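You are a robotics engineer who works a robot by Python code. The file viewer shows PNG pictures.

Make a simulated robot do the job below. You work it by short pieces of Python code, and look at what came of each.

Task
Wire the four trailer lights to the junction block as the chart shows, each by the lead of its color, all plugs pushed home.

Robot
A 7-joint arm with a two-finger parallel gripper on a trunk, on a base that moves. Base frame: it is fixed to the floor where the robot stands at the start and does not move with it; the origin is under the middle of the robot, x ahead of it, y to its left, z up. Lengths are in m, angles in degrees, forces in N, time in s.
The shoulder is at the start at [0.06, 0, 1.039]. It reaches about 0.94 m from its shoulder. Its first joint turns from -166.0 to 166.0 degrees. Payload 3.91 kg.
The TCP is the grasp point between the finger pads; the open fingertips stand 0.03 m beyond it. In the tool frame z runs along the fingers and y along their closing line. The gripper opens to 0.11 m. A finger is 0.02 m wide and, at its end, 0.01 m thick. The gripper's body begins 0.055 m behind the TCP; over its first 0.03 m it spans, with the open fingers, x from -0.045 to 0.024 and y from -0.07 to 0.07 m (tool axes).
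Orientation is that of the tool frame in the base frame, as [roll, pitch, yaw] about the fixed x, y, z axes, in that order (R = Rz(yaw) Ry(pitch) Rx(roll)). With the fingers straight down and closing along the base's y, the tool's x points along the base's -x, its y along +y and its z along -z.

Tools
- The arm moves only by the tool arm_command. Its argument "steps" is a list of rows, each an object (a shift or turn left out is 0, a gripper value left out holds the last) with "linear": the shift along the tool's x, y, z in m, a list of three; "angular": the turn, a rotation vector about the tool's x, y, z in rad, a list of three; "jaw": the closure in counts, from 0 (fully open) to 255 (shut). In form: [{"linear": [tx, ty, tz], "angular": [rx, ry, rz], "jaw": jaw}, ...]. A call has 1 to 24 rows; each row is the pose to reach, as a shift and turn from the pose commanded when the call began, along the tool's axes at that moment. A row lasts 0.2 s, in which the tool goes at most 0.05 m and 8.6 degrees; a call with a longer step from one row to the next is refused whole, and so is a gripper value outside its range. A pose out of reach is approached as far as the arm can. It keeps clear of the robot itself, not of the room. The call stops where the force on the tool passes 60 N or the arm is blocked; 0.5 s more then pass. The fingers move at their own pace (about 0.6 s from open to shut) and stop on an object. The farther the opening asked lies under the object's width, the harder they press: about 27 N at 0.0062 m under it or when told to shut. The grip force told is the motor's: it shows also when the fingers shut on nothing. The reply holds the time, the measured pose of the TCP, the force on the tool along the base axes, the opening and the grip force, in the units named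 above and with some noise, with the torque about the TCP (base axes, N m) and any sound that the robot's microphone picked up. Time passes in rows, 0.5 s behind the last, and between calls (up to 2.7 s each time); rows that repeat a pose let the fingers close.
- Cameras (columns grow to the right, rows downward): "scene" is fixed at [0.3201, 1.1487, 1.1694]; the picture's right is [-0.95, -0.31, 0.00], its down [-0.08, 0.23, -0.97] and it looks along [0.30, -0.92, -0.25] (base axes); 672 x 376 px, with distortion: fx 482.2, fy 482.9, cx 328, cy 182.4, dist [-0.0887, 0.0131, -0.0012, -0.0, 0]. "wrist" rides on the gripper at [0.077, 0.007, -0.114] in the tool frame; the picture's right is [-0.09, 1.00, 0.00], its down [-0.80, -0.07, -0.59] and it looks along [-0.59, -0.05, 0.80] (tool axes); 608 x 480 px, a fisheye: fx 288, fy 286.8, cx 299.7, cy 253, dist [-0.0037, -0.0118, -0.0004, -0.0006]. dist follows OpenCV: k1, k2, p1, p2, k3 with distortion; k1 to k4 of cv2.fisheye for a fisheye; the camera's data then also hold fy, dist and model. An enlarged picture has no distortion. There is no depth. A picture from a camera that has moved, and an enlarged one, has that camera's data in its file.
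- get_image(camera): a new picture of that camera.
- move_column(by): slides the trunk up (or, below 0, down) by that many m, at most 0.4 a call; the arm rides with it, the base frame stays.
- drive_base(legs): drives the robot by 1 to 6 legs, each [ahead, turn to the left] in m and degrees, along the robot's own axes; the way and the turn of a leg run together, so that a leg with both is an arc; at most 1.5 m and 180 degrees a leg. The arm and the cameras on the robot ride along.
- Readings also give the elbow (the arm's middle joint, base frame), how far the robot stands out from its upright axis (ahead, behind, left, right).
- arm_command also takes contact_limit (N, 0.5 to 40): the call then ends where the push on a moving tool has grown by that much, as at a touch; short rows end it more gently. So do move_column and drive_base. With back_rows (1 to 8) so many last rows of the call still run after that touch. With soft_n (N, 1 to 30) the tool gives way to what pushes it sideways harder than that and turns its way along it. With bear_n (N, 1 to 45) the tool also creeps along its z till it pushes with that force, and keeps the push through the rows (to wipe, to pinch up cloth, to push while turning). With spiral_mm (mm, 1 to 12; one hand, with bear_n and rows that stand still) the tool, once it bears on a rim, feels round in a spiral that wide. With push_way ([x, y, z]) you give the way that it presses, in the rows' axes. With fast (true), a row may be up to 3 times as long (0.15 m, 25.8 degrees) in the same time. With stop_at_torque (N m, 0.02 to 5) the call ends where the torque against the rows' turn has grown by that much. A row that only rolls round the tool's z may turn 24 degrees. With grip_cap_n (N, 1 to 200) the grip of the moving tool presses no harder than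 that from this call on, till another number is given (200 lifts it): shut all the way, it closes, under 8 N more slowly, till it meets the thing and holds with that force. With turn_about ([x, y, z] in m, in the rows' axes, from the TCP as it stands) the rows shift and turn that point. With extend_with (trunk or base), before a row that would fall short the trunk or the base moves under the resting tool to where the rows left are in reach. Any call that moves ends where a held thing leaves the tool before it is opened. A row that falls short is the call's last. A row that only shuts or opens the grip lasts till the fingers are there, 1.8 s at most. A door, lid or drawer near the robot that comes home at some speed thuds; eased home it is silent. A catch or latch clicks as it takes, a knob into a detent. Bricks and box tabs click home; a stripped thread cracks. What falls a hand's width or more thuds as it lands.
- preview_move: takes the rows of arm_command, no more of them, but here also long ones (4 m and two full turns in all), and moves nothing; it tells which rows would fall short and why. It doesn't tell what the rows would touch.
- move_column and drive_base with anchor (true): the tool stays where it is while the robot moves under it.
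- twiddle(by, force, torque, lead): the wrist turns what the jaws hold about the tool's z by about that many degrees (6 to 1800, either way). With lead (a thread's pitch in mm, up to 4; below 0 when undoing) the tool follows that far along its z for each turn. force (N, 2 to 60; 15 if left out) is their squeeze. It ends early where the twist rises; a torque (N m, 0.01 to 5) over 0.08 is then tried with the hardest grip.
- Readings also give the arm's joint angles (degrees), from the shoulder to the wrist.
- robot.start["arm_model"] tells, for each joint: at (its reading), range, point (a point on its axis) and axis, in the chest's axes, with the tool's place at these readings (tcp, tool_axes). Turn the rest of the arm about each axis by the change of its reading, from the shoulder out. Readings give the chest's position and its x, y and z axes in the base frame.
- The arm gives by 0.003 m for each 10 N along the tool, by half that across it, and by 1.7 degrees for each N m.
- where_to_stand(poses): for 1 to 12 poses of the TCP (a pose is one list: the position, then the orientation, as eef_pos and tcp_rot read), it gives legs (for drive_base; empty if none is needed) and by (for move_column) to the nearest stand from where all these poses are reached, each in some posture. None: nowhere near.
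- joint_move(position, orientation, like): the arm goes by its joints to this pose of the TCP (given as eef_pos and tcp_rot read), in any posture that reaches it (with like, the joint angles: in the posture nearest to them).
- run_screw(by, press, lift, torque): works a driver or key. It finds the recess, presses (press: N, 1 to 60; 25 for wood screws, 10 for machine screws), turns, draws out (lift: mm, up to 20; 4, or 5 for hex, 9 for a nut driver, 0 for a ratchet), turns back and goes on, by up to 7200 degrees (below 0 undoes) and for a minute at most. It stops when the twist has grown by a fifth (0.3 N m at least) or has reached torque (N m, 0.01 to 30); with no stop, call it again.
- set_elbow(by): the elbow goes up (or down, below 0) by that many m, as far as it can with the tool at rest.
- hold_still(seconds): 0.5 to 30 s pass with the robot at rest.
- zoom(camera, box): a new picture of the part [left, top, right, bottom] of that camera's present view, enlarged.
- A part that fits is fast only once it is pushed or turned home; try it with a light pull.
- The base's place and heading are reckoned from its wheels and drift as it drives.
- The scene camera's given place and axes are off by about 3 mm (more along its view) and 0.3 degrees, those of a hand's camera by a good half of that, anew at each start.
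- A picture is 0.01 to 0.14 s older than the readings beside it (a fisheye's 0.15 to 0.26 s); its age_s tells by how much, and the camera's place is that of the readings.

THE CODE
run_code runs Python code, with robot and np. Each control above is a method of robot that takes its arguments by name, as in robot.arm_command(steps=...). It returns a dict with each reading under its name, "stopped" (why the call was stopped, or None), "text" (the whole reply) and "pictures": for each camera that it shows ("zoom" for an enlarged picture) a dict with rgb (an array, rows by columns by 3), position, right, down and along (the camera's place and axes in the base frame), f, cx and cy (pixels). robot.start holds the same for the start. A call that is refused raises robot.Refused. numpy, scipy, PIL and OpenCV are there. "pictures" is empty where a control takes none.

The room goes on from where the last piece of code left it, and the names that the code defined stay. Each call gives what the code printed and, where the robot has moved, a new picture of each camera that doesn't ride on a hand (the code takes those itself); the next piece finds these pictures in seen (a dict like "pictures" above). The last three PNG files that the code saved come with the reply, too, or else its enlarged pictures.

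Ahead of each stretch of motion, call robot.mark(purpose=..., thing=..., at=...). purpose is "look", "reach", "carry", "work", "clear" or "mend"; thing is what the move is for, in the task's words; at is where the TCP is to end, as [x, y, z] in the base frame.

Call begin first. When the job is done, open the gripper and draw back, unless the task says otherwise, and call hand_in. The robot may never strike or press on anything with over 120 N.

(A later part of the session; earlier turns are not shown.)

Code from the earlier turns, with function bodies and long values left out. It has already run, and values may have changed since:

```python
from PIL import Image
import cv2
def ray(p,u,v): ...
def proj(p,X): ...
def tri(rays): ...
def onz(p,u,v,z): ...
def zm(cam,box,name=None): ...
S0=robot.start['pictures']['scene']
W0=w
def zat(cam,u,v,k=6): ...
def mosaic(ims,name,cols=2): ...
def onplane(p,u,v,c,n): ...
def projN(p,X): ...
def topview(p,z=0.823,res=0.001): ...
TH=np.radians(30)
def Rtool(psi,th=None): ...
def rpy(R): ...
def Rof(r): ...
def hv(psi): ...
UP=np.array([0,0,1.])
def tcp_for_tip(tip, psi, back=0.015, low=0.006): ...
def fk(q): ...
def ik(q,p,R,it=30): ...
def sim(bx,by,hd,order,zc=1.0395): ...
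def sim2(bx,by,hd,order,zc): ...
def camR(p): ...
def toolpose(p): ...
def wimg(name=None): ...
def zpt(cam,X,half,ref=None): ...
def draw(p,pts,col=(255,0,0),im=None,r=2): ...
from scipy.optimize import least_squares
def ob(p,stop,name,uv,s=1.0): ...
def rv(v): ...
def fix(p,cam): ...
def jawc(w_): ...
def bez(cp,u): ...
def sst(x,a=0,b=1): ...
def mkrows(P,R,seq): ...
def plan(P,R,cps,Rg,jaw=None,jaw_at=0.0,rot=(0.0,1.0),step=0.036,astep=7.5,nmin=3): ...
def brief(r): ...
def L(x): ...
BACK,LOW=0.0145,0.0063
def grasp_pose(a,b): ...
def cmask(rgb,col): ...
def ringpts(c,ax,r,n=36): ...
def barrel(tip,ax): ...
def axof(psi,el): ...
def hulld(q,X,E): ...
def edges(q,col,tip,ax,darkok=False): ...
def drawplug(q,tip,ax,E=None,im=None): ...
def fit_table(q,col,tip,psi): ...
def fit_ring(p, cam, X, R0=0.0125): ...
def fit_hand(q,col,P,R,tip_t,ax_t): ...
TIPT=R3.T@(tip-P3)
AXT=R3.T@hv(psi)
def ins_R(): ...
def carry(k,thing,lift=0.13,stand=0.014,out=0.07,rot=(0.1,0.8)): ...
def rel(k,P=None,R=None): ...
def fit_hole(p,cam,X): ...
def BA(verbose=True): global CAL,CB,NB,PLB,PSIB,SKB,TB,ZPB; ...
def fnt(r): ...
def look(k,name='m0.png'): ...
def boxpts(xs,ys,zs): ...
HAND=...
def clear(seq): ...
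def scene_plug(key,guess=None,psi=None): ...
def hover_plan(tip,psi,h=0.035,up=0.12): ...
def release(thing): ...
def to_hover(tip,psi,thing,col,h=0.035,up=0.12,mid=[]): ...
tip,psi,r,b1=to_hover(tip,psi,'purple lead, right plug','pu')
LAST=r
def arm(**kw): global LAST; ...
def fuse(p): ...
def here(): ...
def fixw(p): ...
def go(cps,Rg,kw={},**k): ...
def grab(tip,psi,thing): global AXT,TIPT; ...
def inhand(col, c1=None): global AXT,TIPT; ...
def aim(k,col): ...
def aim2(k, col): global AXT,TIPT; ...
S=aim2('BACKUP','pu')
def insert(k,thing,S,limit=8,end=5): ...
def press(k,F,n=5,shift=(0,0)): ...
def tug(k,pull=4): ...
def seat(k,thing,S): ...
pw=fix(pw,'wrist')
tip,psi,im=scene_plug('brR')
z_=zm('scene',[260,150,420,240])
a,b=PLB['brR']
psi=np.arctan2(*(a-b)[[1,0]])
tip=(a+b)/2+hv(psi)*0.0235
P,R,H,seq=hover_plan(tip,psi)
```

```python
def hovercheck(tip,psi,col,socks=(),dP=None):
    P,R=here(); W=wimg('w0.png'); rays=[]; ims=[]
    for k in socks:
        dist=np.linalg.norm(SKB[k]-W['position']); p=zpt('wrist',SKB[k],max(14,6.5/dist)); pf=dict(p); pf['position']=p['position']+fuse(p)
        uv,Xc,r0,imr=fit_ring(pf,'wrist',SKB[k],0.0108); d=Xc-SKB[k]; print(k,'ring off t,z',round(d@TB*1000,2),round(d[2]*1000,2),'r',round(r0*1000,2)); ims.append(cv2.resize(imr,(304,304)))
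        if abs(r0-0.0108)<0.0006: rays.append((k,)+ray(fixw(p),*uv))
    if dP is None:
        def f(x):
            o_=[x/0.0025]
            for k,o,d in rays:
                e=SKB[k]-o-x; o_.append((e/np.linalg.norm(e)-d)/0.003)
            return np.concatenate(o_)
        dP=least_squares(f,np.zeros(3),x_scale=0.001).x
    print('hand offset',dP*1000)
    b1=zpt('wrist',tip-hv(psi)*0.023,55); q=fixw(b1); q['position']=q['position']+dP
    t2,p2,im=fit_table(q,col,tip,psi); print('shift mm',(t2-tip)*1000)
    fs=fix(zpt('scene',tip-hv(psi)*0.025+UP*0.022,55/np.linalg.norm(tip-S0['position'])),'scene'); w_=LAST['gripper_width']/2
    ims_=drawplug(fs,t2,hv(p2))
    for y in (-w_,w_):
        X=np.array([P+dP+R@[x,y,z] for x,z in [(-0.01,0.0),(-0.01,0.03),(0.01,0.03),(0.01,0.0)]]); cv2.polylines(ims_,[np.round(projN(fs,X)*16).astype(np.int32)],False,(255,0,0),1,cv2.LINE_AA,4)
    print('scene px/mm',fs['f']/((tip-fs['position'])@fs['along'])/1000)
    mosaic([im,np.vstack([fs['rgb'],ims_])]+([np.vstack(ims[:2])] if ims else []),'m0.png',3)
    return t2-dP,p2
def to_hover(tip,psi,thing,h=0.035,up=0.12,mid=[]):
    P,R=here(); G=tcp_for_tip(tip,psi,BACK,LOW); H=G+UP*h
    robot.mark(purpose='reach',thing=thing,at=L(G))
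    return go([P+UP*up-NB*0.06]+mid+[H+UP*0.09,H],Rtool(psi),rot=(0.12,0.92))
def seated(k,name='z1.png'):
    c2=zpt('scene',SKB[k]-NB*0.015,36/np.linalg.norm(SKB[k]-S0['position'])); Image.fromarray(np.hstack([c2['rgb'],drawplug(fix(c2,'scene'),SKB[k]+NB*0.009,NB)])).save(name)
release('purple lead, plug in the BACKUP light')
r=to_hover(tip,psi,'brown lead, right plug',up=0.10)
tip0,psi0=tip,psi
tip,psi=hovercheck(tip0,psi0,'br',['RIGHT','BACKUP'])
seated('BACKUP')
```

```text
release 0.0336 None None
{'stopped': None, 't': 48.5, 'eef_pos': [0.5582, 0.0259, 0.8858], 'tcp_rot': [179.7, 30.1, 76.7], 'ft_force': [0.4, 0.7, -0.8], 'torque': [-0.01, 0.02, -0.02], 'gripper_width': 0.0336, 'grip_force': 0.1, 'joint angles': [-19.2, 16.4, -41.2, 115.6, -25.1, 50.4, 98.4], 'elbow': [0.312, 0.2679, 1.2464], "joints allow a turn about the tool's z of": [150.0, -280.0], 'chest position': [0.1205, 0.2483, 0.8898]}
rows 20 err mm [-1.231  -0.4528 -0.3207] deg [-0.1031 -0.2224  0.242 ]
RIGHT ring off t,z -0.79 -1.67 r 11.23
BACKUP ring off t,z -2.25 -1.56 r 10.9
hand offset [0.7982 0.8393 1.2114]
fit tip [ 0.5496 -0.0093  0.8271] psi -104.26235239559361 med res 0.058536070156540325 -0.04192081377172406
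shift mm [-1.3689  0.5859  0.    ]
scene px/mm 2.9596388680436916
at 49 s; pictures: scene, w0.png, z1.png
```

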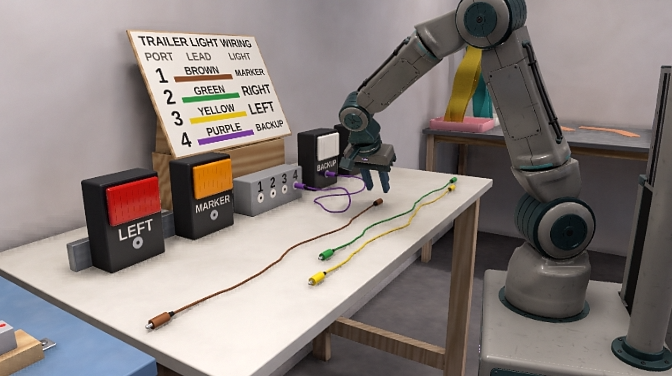

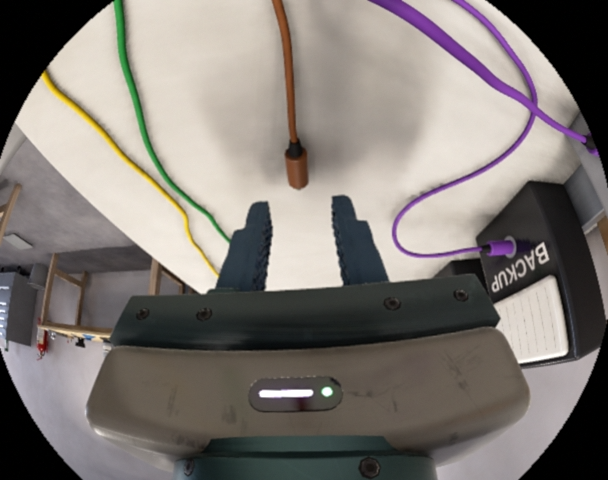

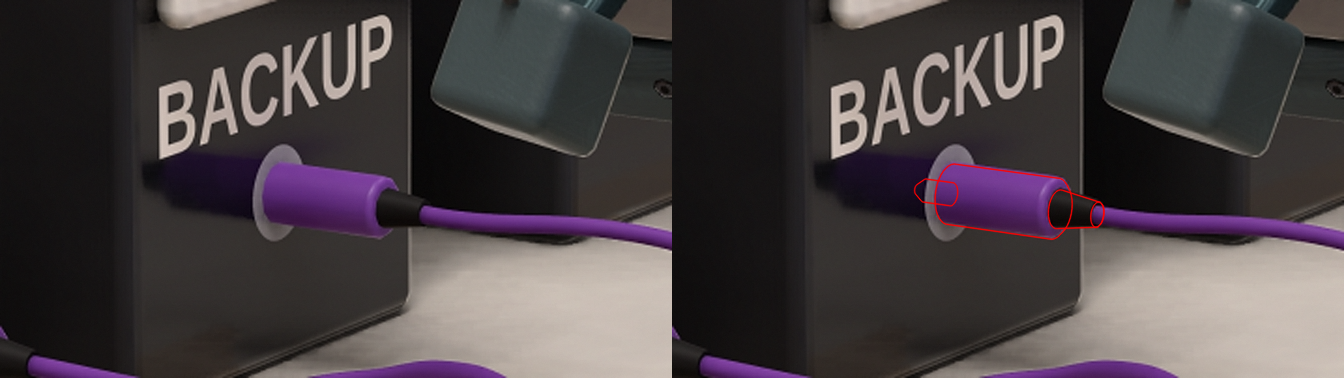

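View /workdir/runs/start0/m0.png

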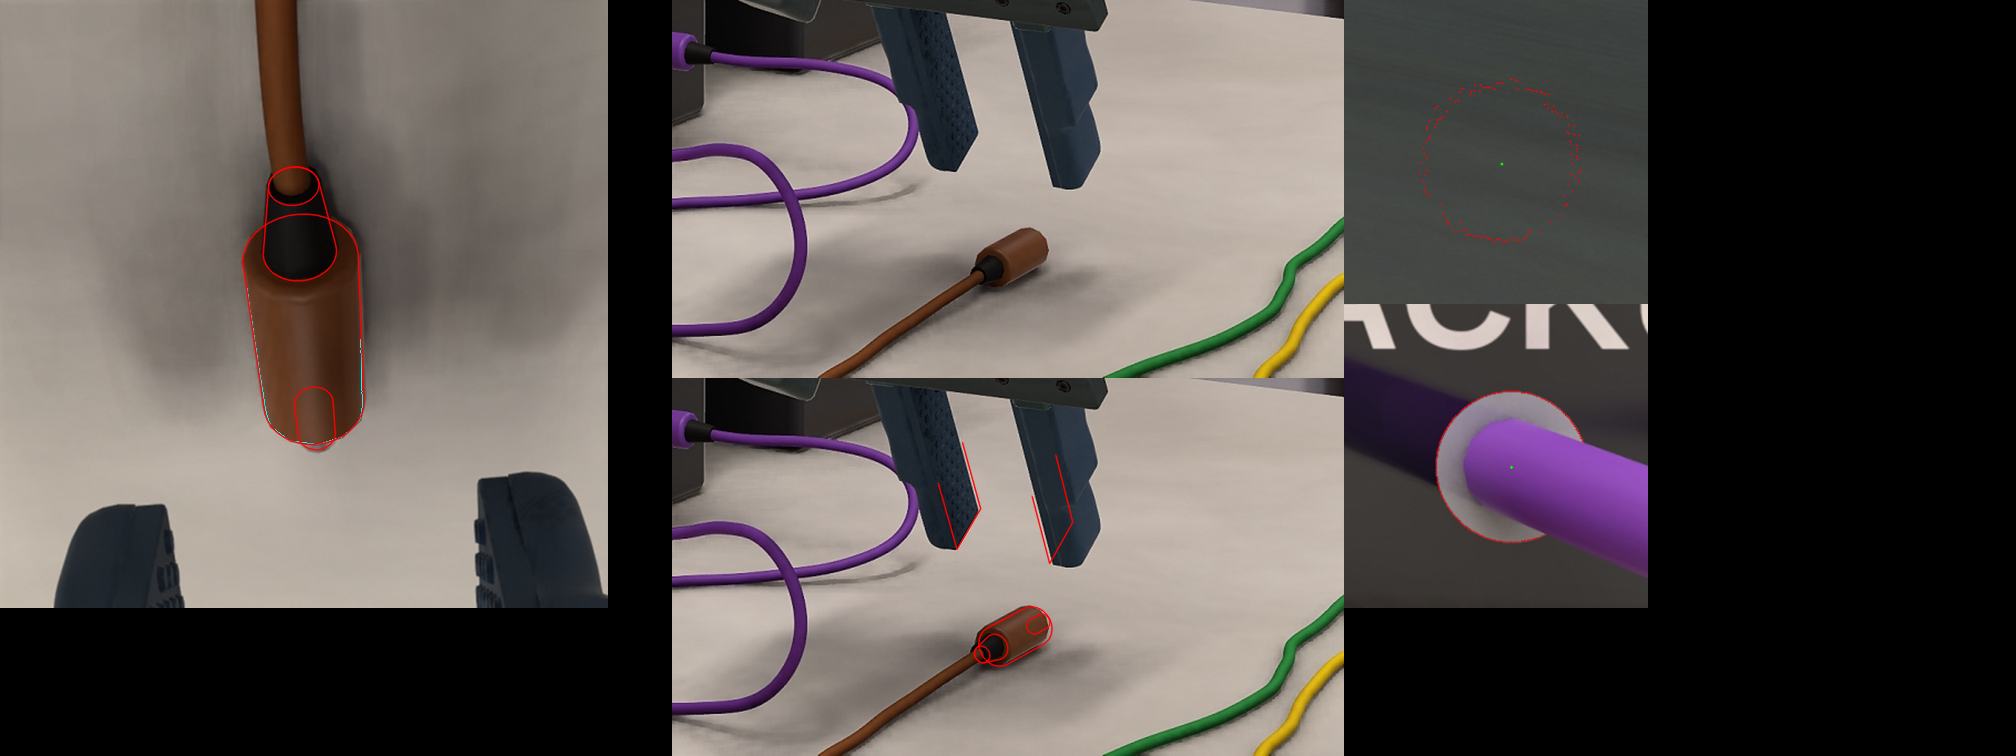

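```python
def pick_carry(tip,psi,col,what,k,where,**kw):
    r=grab(tip,psi,what)
    Image.fromarray(inhand(col)).save('z0.png')
    if r['stopped'] is None and 0.0105<r['gripper_width']<0.0142:
        carry(k,where,**kw); wimg('w0.png'); return aim2(k,col)
    print('GRIP AMISS')
S=pick_carry(tip,psi,'br','brown lead, right plug','1','brown lead, plug to port 1',lift=0.13,out=0.09)
```

```text
{'stopped': None, 't': 50.2, 'eef_pos': [0.5571, 0.0269, 0.8511], 'tcp_rot': [179.7, 30.1, 75.8], 'ft_force': [0.0, 0.4, 0.1], 'torque': [-0.02, -0.01, -0.04], 'gripper_width': 0.0127, 'grip_force': 27.1, 'joint angles': [-18.4, 20.1, -40.8, 118.0, -24.1, 45.4, 100.4], 'elbow': [0.342, 0.273, 1.2385], "joints allow a turn about the tool's z of": [150.0, -290.0], 'chest position': [0.1205, 0.2484, 0.8898]}
err mm [-1.4251  0.4595  0.897 ] deg [-0.2239 -0.1141  0.187 ]
in-hand change mm [-0.3125 -0.1273 -0.205 ] pitch -0.06712429532829281 n 51 res 0.04194536362302072
TIPT [-0.0207 -0.0001  0.0407] AXT [-0.865   0.      0.5018]
{'stopped': None, 't': 54.9, 'eef_pos': [0.755, 0.1802, 0.8835], 'tcp_rot': [179.9, 30.2, 165.5], 'ft_force': [0.2, -0.7, 0.5], 'torque': [0.01, 0.04, -0.02], 'gripper_width': 0.0127, 'grip_force': 26.7, 'joint angles': [-6.4, 20.9, -13.6, 104.8, 0.9, 24.8, 8.4], 'elbow': [0.3491, 0.2564, 1.23], "joints allow a turn about the tool's z of": [210.0, -230.0], 'chest position': [0.1207, 0.2483, 0.8898]}
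rows 22 err mm [ 2.4228 -1.7392 -1.2364] deg [ 0.0698 -0.1657 -0.0045]
scene hole off [ 0.031   0.1212 -0.1561] in-hand change [ 0.6065  0.0575 -1.2899] 0.7255428785295982 hand offset n,t,z [-0.5588  0.7865  0.1033] n 140 92
TIPT [-0.02   -0.0001  0.0397] [-0.8585  0.      0.5127]
tip rel. socket n,t,z mm [-12.89  -0.2   -0.52] axis yaw,el [-0.   -0.58]
at 55 s; pictures: scene, z0.png, w0.png, m0.png
```

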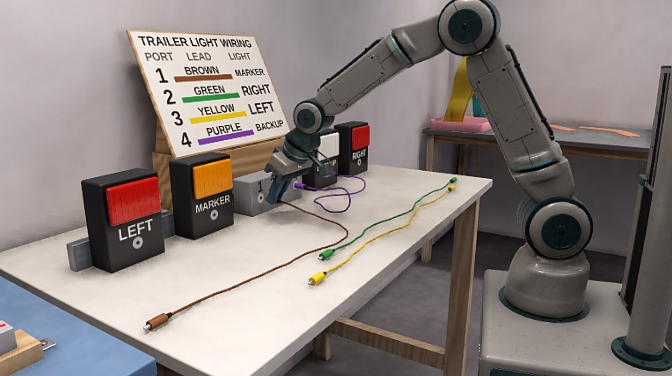

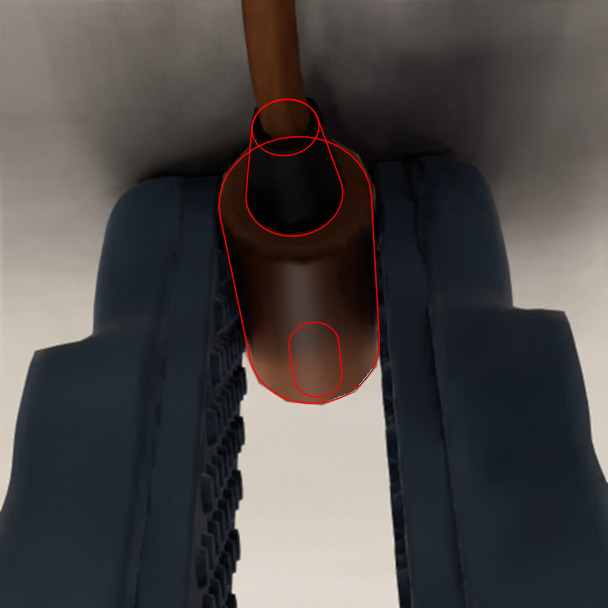

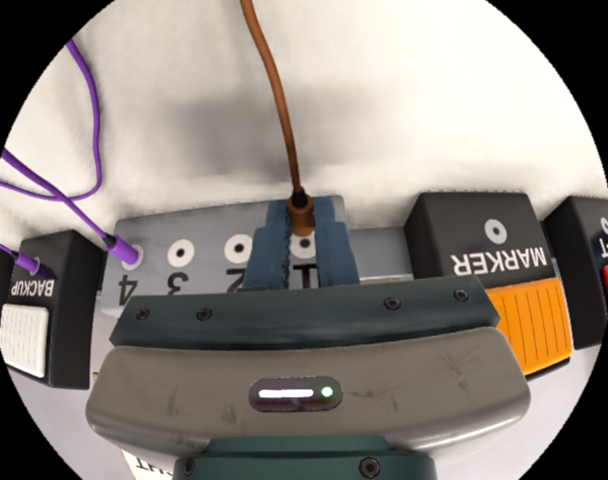

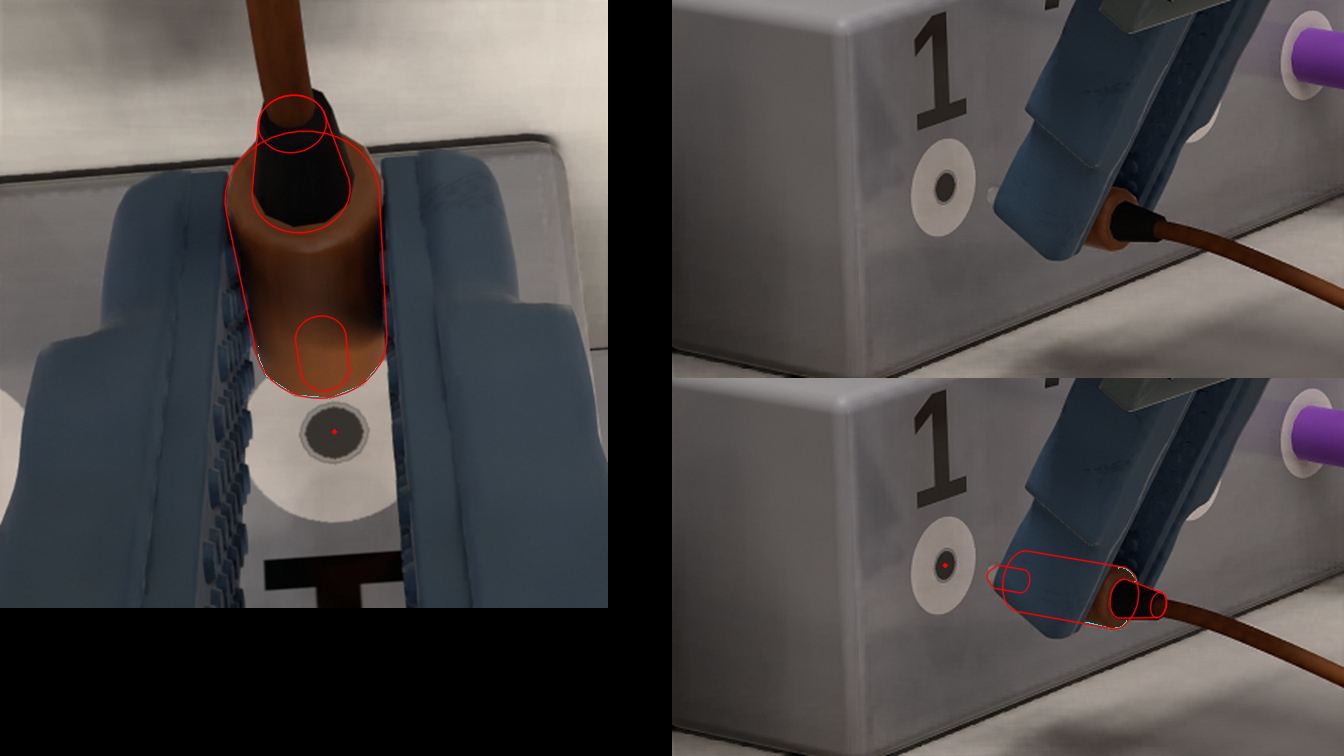

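```python
def seat(k,thing,S):
    r=insert(k,thing,S); f=fnt(r)
    if r['stopped'] is not None or f[0]<-7.5: print('NOT IN'); return r
    sh=[float(np.clip(x*0.15,-0.6,0.6)) if abs(x)>1.5 else 0 for x in f[1:]]
    r=press(k,22,n=6,shift=(sh[0],sh[1]-0.4))
    if 'snap' in str(r.get('heard')): r=tug(k,5)
    else: print('NO SNAP')
    return r
r=seat('1','brown lead, plug into port 1',S)
c1,c2=look('1')
tip,psi,im=scene_plug('brL'); Image.fromarray(im).save('z0.png'); print(PLB['brL'])
```

```text
{'stopped': None, 't': 56.6, 'eef_pos': [0.7696, 0.1769, 0.8835], 'tcp_rot': [-179.9, 30.5, 165.6], 'ft_force': [-1.9, 0.9, -1.1], 'torque': [-0.04, 0.07, -0.03], 'gripper_width': 0.0127, 'grip_force': 27.1, 'joint angles': [-5.7, 23.1, -13.3, 101.6, 1.3, 25.7, 7.9], 'elbow': [0.3627, 0.2567, 1.2248], "joints allow a turn about the tool's z of": [210.0, -230.0], 'chest position': [0.1205, 0.2472, 0.8887]}
F n,t,z [-2.1  0.4 -1.1]
tip rel. socket n,t,z mm [ 3.77 -0.62 -1.06] axis yaw,el [-0.15 -0.29]
{'stopped': None, 't': 58.0, 'eef_pos': [0.7766, 0.1749, 0.885], 'tcp_rot': [-179.9, 29.6, 165.7], 'ft_force': [-17.8, 3.0, 0.1], 'mean force': [-11.69, 2.51, 0.61], 'torque': [0.09, 0.36, 0.02], 'gripper_width': 0.0127, 'grip_force': 27.0, 'joint angles': [-4.9, 24.4, -12.8, 99.3, 1.7, 27.6, 7.3], 'elbow': [0.372, 0.2553, 1.2233], "joints allow a turn about the tool's z of": [210.0, -230.0], 'chest position': [0.1188, 0.2482, 0.8896], 'heard': 'snap'}
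F n,t,z [-18.   -1.5   0.1]
tip rel. socket n,t,z mm [10.12 -1.21 -0.41] axis yaw,el [ 0.02 -1.22]
{'stopped': None, 't': 58.9, 'eef_pos': [0.7753, 0.1759, 0.8823], 'tcp_rot': [-179.8, 31.0, 165.5], 'ft_force': [4.0, -0.4, 0.0], 'torque': [0.01, -0.06, -0.01], 'gripper_width': 0.0126, 'grip_force': 26.3, 'joint angles': [-5.2, 23.6, -13.0, 100.9, 1.5, 25.5, 7.6], 'elbow': [0.3657, 0.2552, 1.2242], "joints allow a turn about the tool's z of": [210.0, -230.0], 'chest position': [0.1204, 0.2471, 0.89]}
drawn 10.0 F n,t,z [4.  0.6 0. ]
tip rel. socket n,t,z mm [ 9.51 -0.12 -1.24] axis yaw,el [ 0.03 -0.05]
fit tip [0.7283 0.6909 0.8271] psi 76.15543417136757 med res 0.05937802713326322 0.003227243335356773
(array([0.7273, 0.6874, 0.8271]), array([0.7145, 0.6412, 0.8271]))
at 59 s; pictures: scene, m0.png, z0.png
```

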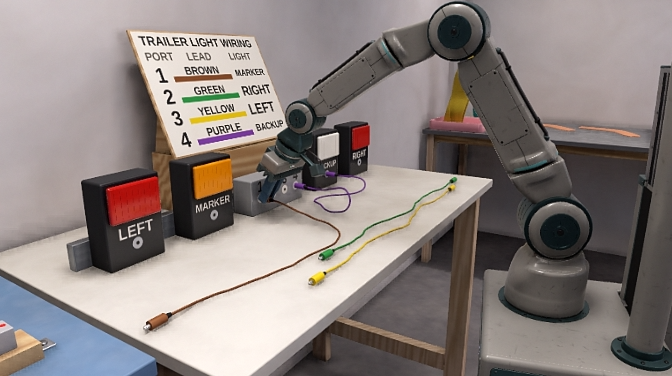

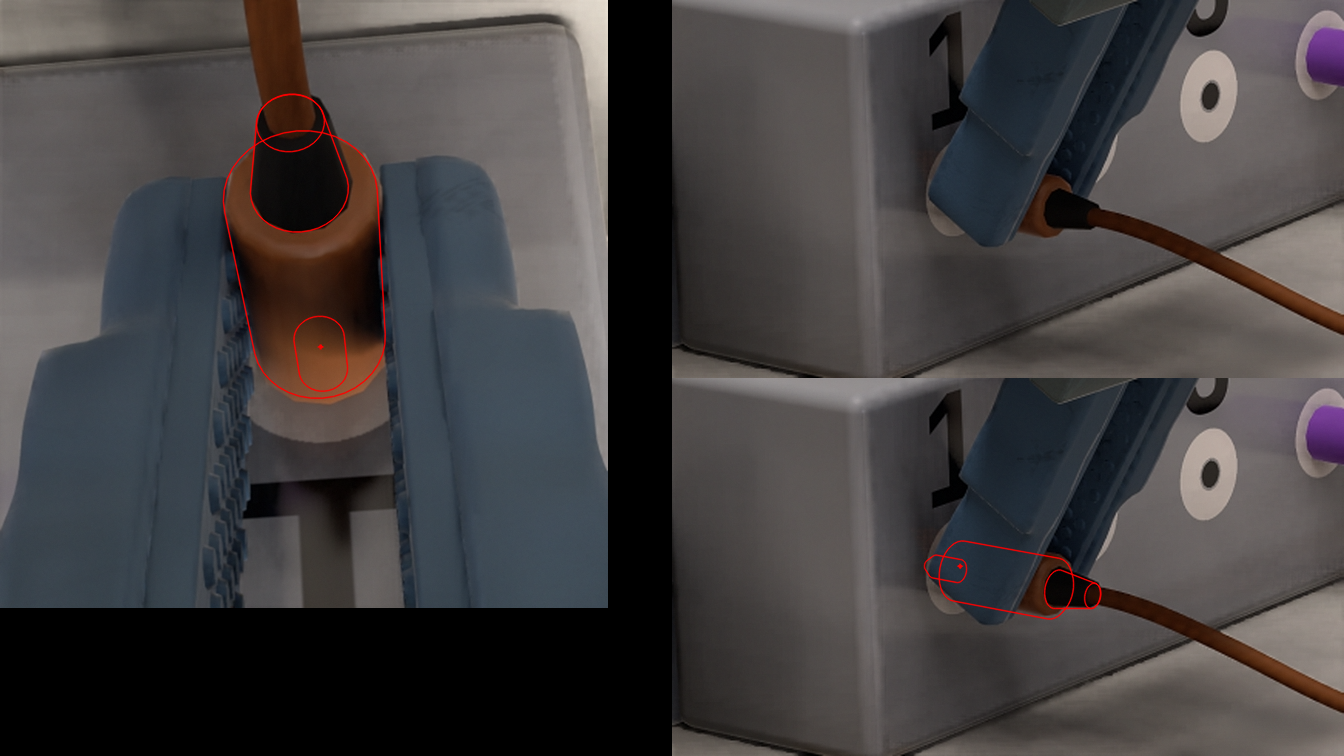

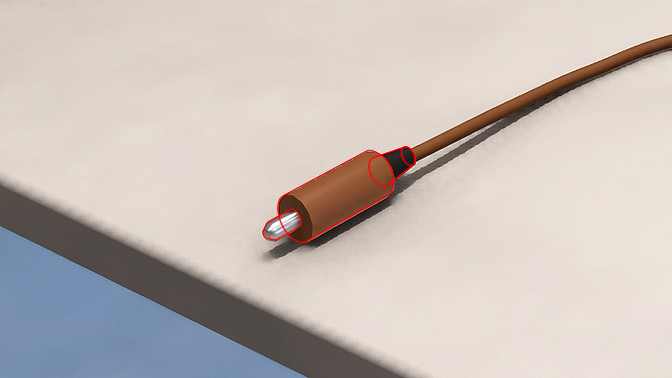

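```python
P,R,H,seq=hover_plan(tip,psi,up=0.10); clear(seq); pv=robot.preview_move(steps=mkrows(P,R,seq))['text']; print(len(seq),pv)
if pv=='every row is in reach':
    release('brown lead, plug in port 1')
    r=to_hover(tip,psi,'brown lead, left plug',up=0.10)
    tip0,psi0=tip,psi
    seated('1')
    tip,psi=hovercheck(tip0,psi0,'br',[])
```

```text
max n mm [-5, -10, -18, -29, -39, -49, -58, -66, -73, -81, -88, -92, -94, -96, -99, -103, -107, -112, -117, -122, -126, -129, -130, -130]
min z mm [34, 43, 55, 68, 79, 88, 94, 98, 101, 103, 104, 105, 104, 103, 101, 98, 94, 88, 80, 71, 60, 48, 39, 35]
24 every row is in reach
release 0.0337 None None
{'stopped': None, 't': 65.0, 'eef_pos': [0.7217, 0.654, 0.8883], 'tcp_rot': [179.6, 29.8, -104.4], 'ft_force': [0.8, -1.1, 0.5], 'torque': [0.03, -0.03, 0.04], 'gripper_width': 0.0337, 'grip_force': 0.1, 'joint angles': [-18.3, 39.5, 21.4, 74.5, 9.6, 46.5, -48.8], 'elbow': [0.4321, 0.3401, 1.1599], "joints allow a turn about the tool's z of": [250.0, -160.0], 'chest position': [0.1197, 0.2472, 0.8892]}
rows 24 err mm [2.4674 0.3558 1.8361] deg [-0.0321  0.5365 -0.3593]
hand offset [0. 0. 0.]
fit tip [0.7288 0.6904 0.8271] psi 76.09225579309542 med res 0.12487365993190891 -0.12287343539960105
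shift mm [ 0.5283 -0.5222  0.    ]
scene px/mm 3.096337459345222
at 65 s; pictures: scene, z1.png, w0.png
```

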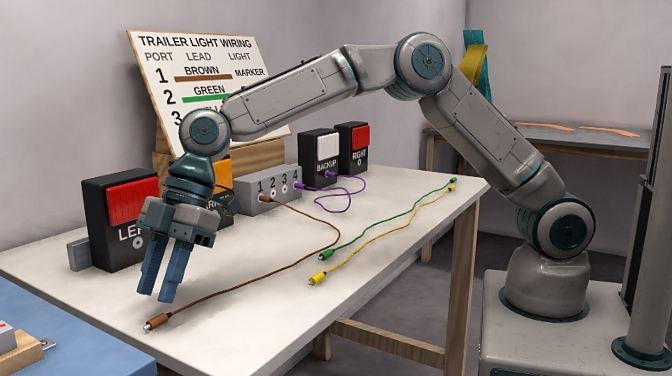

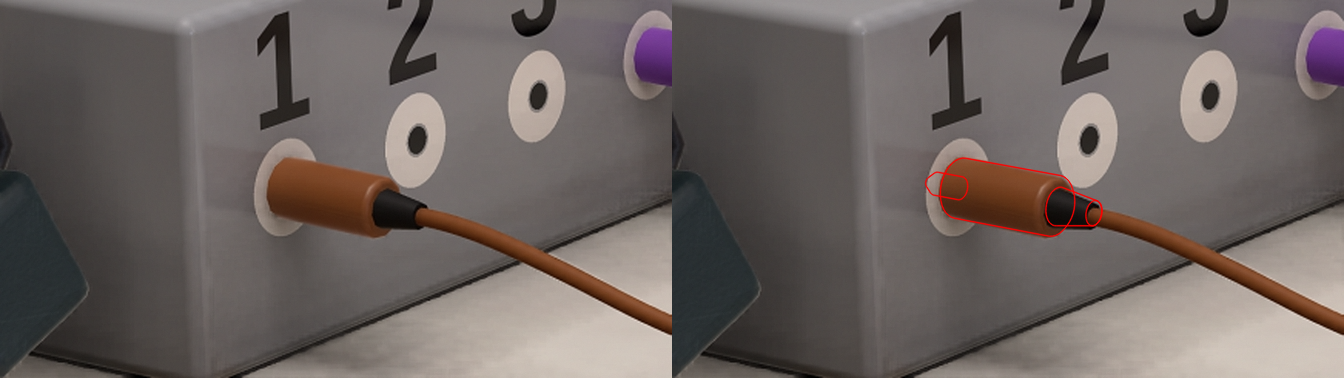

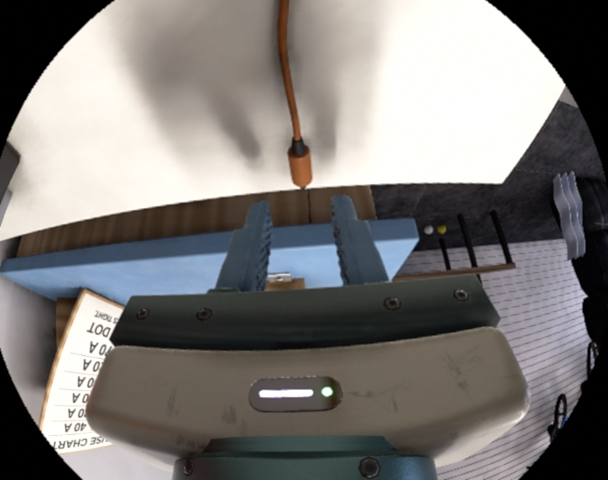

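View /workdir/runs/start0/m0.png

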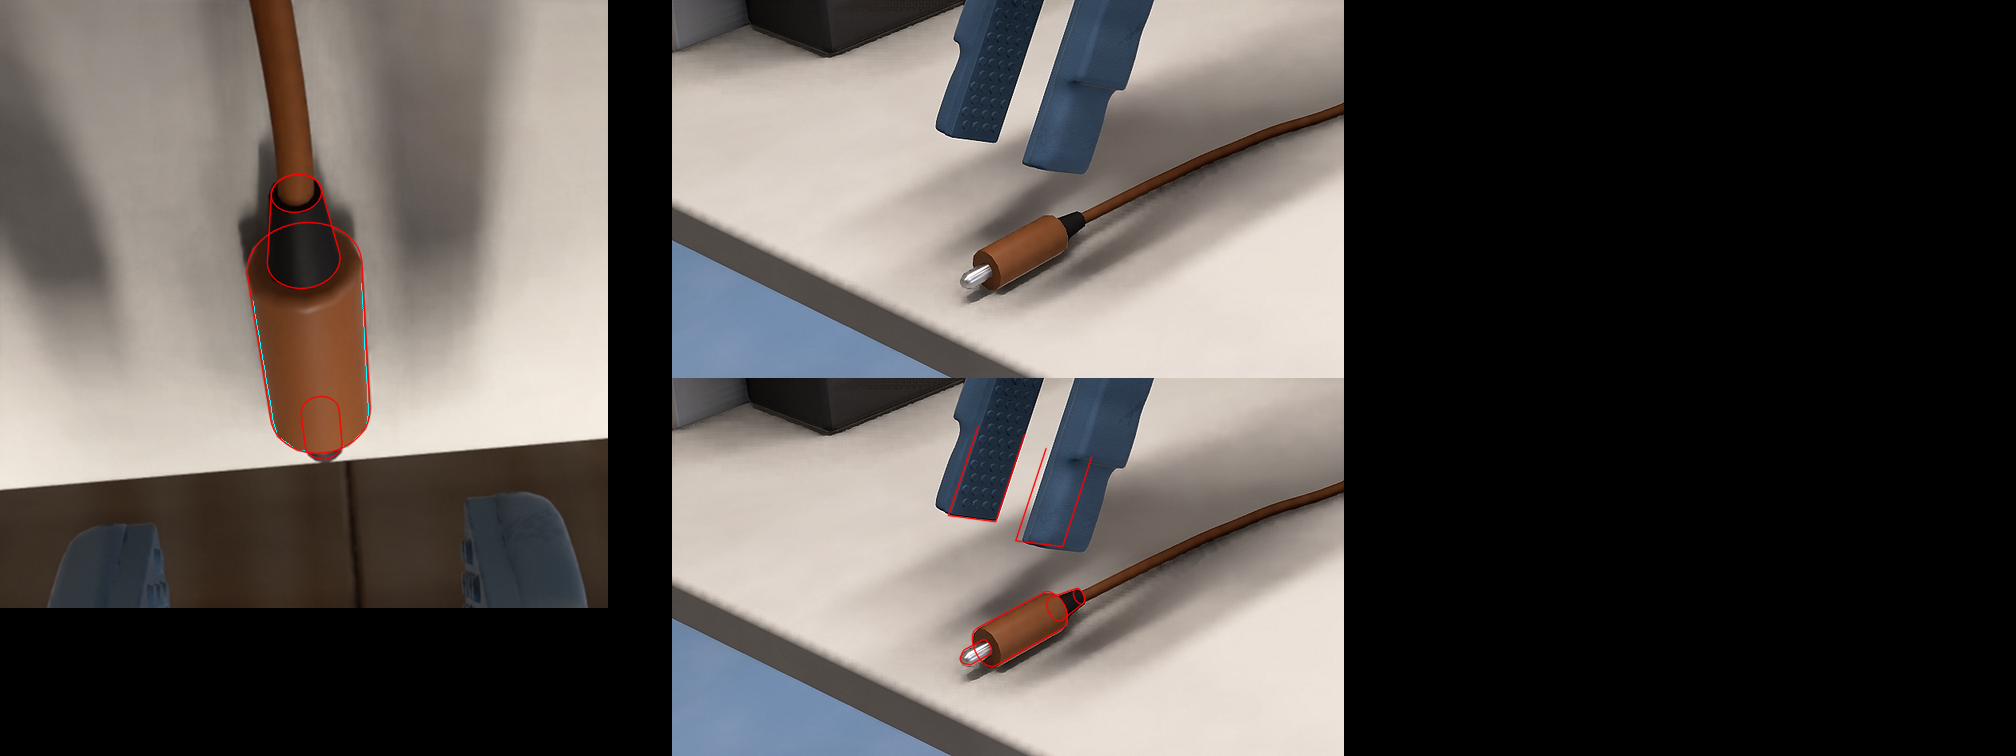

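```python
def carry(k,thing,lift=0.13,stand=0.014,out=0.07,rot=(0.1,0.8),fwd=0.0):
    RG=ins_R(); Hh=SKB[k]-NB*stand-RG@TIPT
    P,R=here(); cps=[P+UP*lift+NB*fwd,Hh-NB*out+UP*(lift-0.03),Hh-NB*0.04,Hh]
    seq=plan(P,R,cps,RG,rot=rot); mx=max((((p+HAND@Rr.T)-CB)@NB).max() for p,Rr,_ in seq); pv=robot.preview_move(steps=mkrows(P,R,seq))['text']
    print('nearest to faces',mx,pv); assert mx<-0.018 and pv=='every row is in reach'
    robot.mark(purpose='carry',thing=thing,at=L(Hh))
    return go(cps,RG,rot=rot)
S=pick_carry(tip,psi,'br','brown lead, left plug','MARKER','brown lead, plug to the MARKER light',lift=0.09,out=0.06,fwd=0.02,rot=(0.15,0.85))
```

```text
{'stopped': None, 't': 66.8, 'eef_pos': [0.7185, 0.653, 0.851], 'tcp_rot': [-179.7, 30.2, -103.5], 'ft_force': [0.2, 0.5, 0.2], 'torque': [0.0, -0.02, -0.01], 'gripper_width': 0.0122, 'grip_force': 27.2, 'joint angles': [-17.5, 41.2, 22.1, 78.4, 9.7, 40.8, -51.2], 'elbow': [0.44, 0.3428, 1.154], "joints allow a turn about the tool's z of": [250.0, -160.0], 'chest position': [0.1197, 0.2472, 0.8892]}
err mm [-0.8498 -0.5046 -0.9469] deg [ 0.0762 -0.2571  0.2345]
in-hand change mm [-0.7284  0.228   0.5098] pitch -0.4087860392296884 n 223 res 0.12312734356196454
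TIPT [-0.022   0.0002  0.0406] AXT [-0.8684  0.      0.4959]
nearest to faces -0.029548909002551 every row is in reach
{'stopped': None, 't': 71.6, 'eef_pos': [0.7877, 0.3296, 0.8826], 'tcp_rot': [179.8, 29.5, 165.5], 'ft_force': [0.7, 0.0, 0.0], 'torque': [0.0, 0.0, 0.0], 'gripper_width': 0.0122, 'grip_force': 27.2, 'joint angles': [-28.2, 27.7, -21.6, 95.4, -4.2, 31.5, 28.4], 'elbow': [0.3688, 0.3338, 1.2091], "joints allow a turn about the tool's z of": [190.0, -240.0], 'chest position': [0.1198, 0.2473, 0.8897]}
rows 23 err mm [-1.1329  1.4112 -1.116 ] deg [ 0.1251  0.0294 -0.0781]
scene hole off [-0.0684 -0.2673 -0.0637] in-hand change [ 0.5025 -0.1474 -0.3759] 1.3432382065698882 hand offset n,t,z [ 0.1695 -1.1484 -0.1245] n 137 98
TIPT [-0.0212  0.0001  0.0407] [-0.8565  0.      0.5161]
tip rel. socket n,t,z mm [-15.93  -0.21  -1.74] axis yaw,el [-0.08 -1.4 ]
at 72 s; pictures: scene, z0.png, w0.png, m0.png
```

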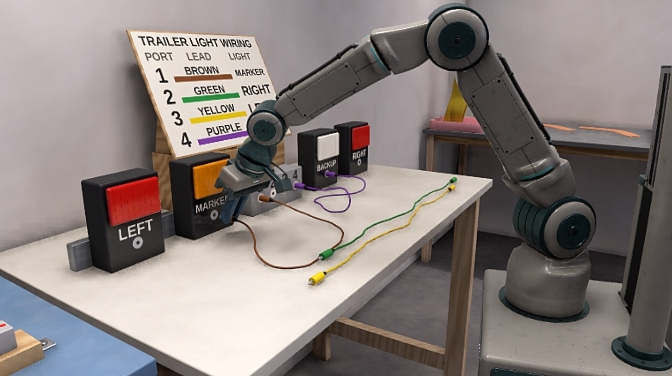

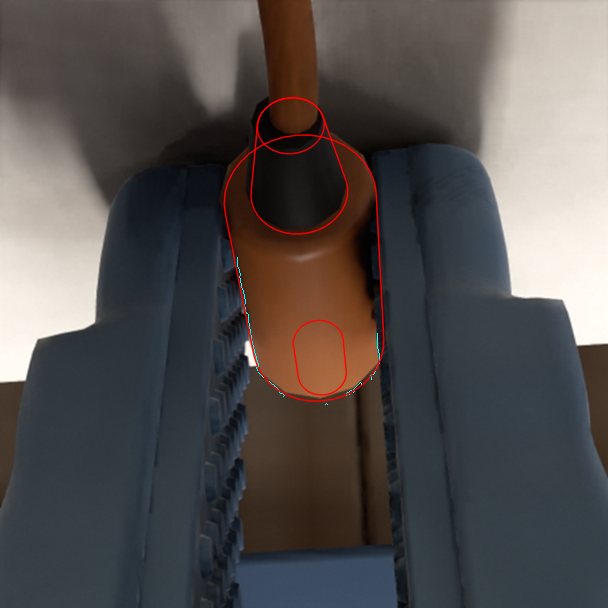

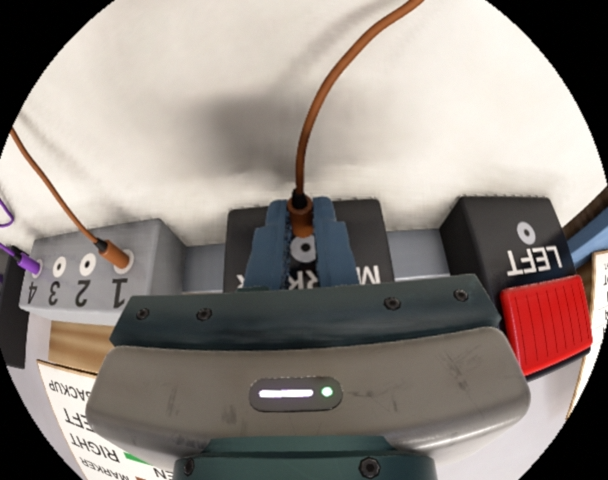

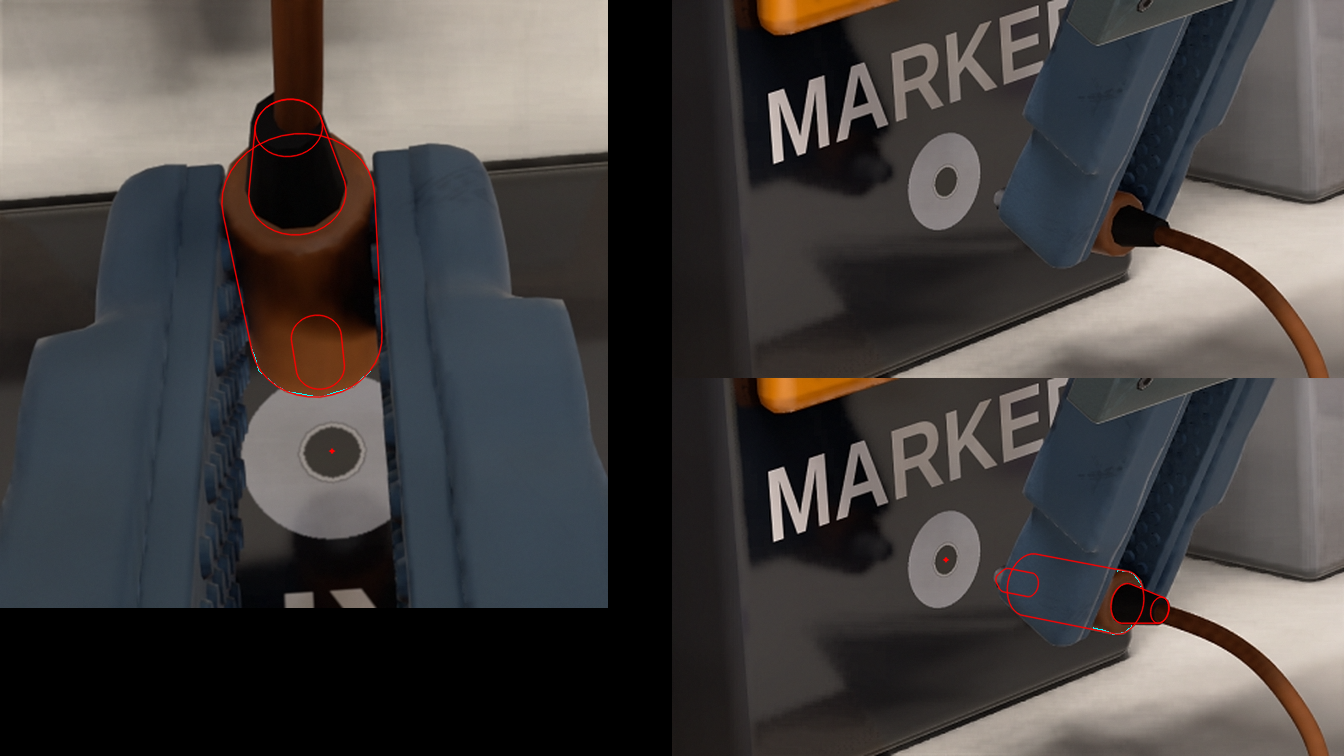

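```python
AX0=np.array([-np.cos(TH),0,np.sin(TH)])
AXT=(AXT+AX0)/np.linalg.norm(AXT+AX0)
r=seat('MARKER','brown lead, plug into the MARKER light',S-UP*0.0002)
c1,c2=look('MARKER')
tip,psi,im=scene_plug('grL'); print(PLB['grL'])
z_=zm('scene',[260,215,390,290]); mosaic([im,z_['rgb']],'z0.png')
Image.fromarray(topview(fix(robot.get_image(camera='scene')['pictures']['scene'],'scene'),0.822)).save('z1.png')
```

```text
{'stopped': None, 't': 73.2, 'eef_pos': [0.806, 0.3241, 0.8852], 'tcp_rot': [-179.9, 30.0, 165.6], 'ft_force': [-3.6, -0.9, -0.2], 'torque': [0.01, 0.12, -0.05], 'gripper_width': 0.0122, 'grip_force': 26.9, 'joint angles': [-26.3, 29.9, -20.9, 91.5, -3.5, 32.8, 27.1], 'elbow': [0.3859, 0.3297, 1.2009], "joints allow a turn about the tool's z of": [190.0, -230.0], 'chest position': [0.1193, 0.2472, 0.8897]}
F n,t,z [-3.3 -1.8 -0.2]
tip rel. socket n,t,z mm [ 3.1  -0.14  0.88] axis yaw,el [-0.07 -0.56]
{'stopped': None, 't': 74.6, 'eef_pos': [0.8125, 0.3214, 0.8855], 'tcp_rot': [-179.7, 29.2, 165.6], 'ft_force': [-16.6, 2.0, -0.2], 'mean force': [-12.76, 0.85, 0.68], 'torque': [-0.01, 0.34, -0.09], 'gripper_width': 0.0123, 'grip_force': 26.7, 'joint angles': [-25.1, 31.1, -20.1, 89.3, -2.8, 34.3, 26.1], 'elbow': [0.3911, 0.3312, 1.1973], "joints allow a turn about the tool's z of": [190.0, -230.0], 'chest position': [0.1188, 0.2476, 0.8906], 'heard': 'snap'}
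F n,t,z [-16.6  -2.2  -0.2]
tip rel. socket n,t,z mm [10.14 -0.48 -0.06] axis yaw,el [-0.13 -1.22]
{'stopped': None, 't': 75.5, 'eef_pos': [0.8129, 0.3223, 0.8844], 'tcp_rot': [-180.0, 30.3, 165.6], 'ft_force': [2.7, -0.8, -1.9], 'torque': [0.0, 0.0, 0.01], 'gripper_width': 0.0122, 'grip_force': 26.5, 'joint angles': [-25.9, 30.5, -20.7, 90.7, -3.4, 32.5, 26.8], 'elbow': [0.3844, 0.3306, 1.1995], "joints allow a turn about the tool's z of": [190.0, -230.0], 'chest position': [0.1212, 0.2472, 0.8896]}
drawn 9.391304347826088 F n,t,z [ 2.8 -0.1 -1.9]
tip rel. socket n,t,z mm [10.16 -0.01 -0.03] axis yaw,el [-0.11 -0.2 ]
fit tip [0.5814 0.3933 0.8271] psi 74.56833457125556 med res 0.0642636861963454 -0.006473545856975444
(array([0.5813, 0.3929, 0.8271]), array([0.5682, 0.3477, 0.8271]))
at 76 s; pictures: scene, m0.png, z0.png, z1.png
```

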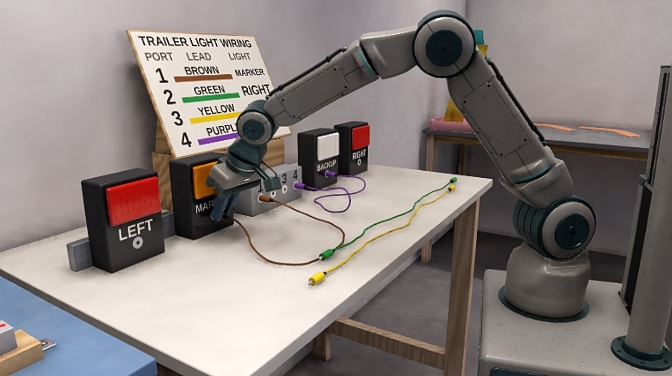

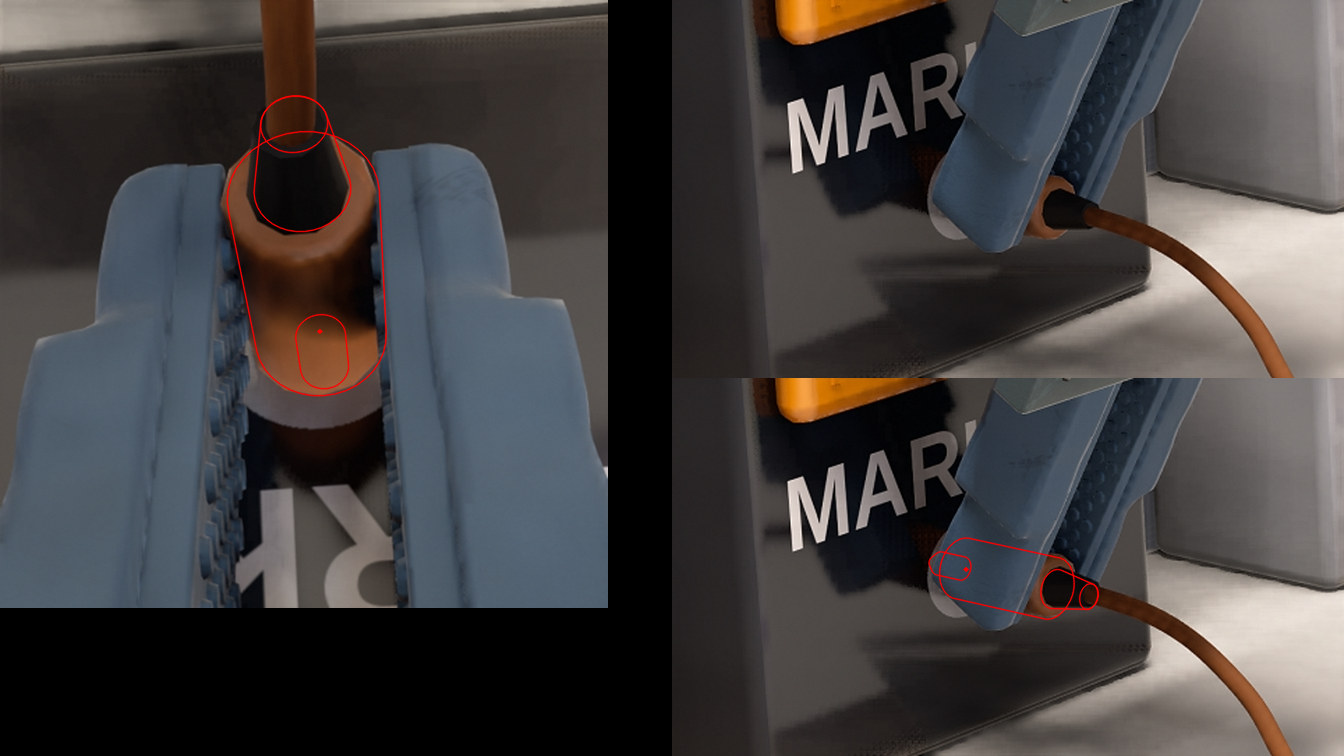

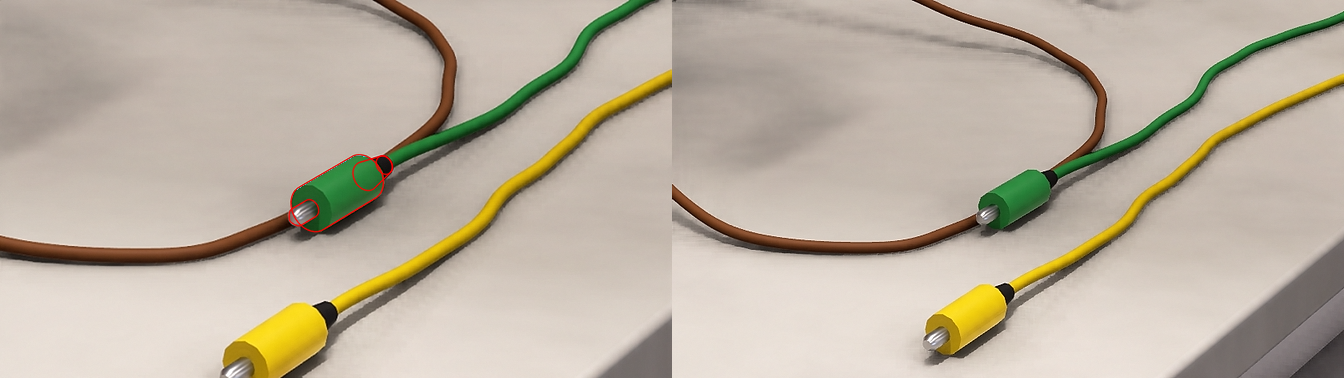

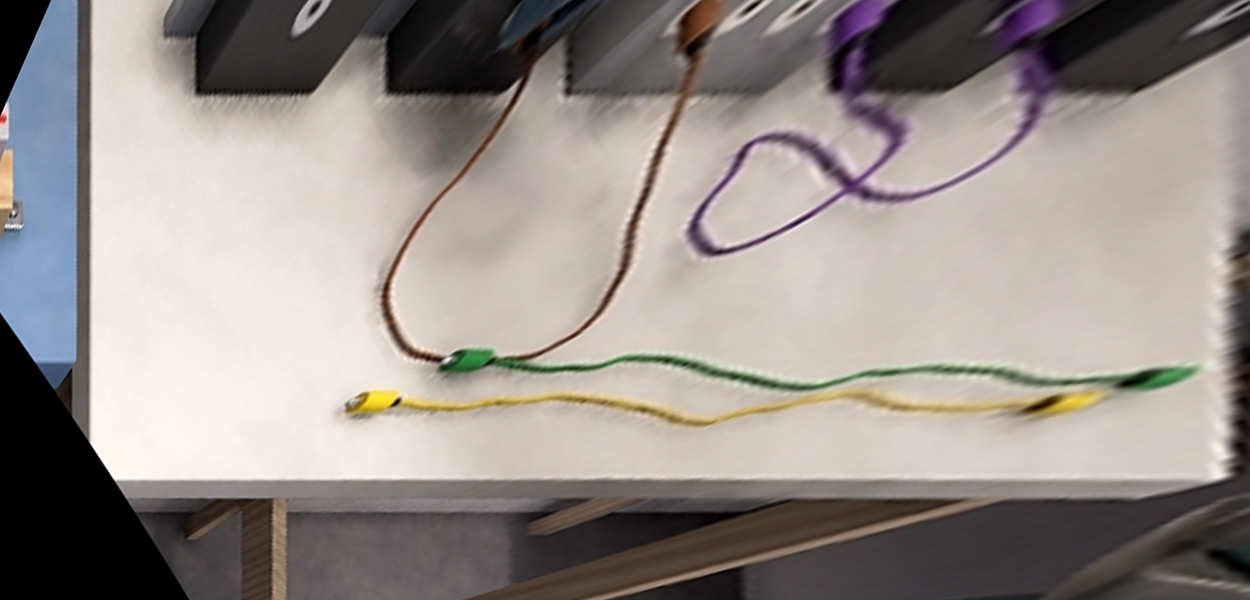

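```python
def to_hover(tip,psi,thing,h=0.035,up=0.12,mid=[],jaw=None,rel_thing=None):
    P,R=here(); G=tcp_for_tip(tip,psi,BACK,LOW); H=G+UP*h; cps=[P+UP*up-NB*0.06]+mid+[H+UP*0.09,H]
    seq=plan(P,R,cps,Rtool(psi),rot=(0.12,0.92)); pv=robot.preview_move(steps=mkrows(P,R,seq))['text']; clear(seq); print(pv)
    assert pv=='every row is in reach' and max(np.linalg.norm(np.diff([s[0] for s in seq],axis=0),axis=1))<0.0495
    if rel_thing: release(rel_thing)
    robot.mark(purpose='reach',thing=thing,at=L(G))
    return go(cps,Rtool(psi),rot=(0.12,0.92),jaw=jaw,jaw_at=0.4)
r=to_hover(tip,psi,'green lead, left plug',h=0.03,up=0.09,jaw=jawc(0.022),rel_thing='brown lead, plug in the MARKER light')
tip0,psi0=tip,psi
seated('MARKER')
tip,psi=hovercheck(tip0,psi0,'gr',['LEFT','MARKER'])
```

```text
max n mm [-6, -12, -24, -42, -60, -77, -90, -103, -116, -128, -134, -141, -148, -156, -164, -174, -184, -193, -199, -200, -200]
min z mm [36, 44, 56, 70, 81, 89, 94, 97, 98, 99, 99, 98, 96, 92, 88, 81, 71, 59, 44, 34, 30]
every row is in reach
release 0.0345 None None
{'stopped': None, 't': 80.6, 'eef_pos': [0.5697, 0.3562, 0.8801], 'tcp_rot': [-179.8, 29.8, -105.4], 'ft_force': [0.4, -0.1, -0.5], 'torque': [0.04, 0.0, -0.01], 'gripper_width': 0.0224, 'grip_force': 0.0, 'joint angles': [-4.7, 5.8, -2.7, 126.1, 41.4, 46.5, -101.6], 'elbow': [0.2557, 0.2516, 1.2664], "joints allow a turn about the tool's z of": [270.0, -70.0], 'chest position': [0.1191, 0.2475, 0.8891]}
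rows 21 err mm [-1.6863 -0.1841 -1.3514] deg [-0.1681 -0.0814 -0.1044]
LEFT ring off t,z 0.37 -1.22 r 11.18
MARKER ring off t,z 0.41 -1.49 r 10.82
hand offset [ 0.2497 -0.2175  1.1823]
fit tip [0.5805 0.3925 0.8271] psi 74.26647357437844 med res 0.14472031803425667 -0.14448605368480066
shift mm [-0.8766 -0.7829  0.    ]
scene px/mm 2.943013710995135
at 81 s; pictures: scene, z1.png, w0.png
```

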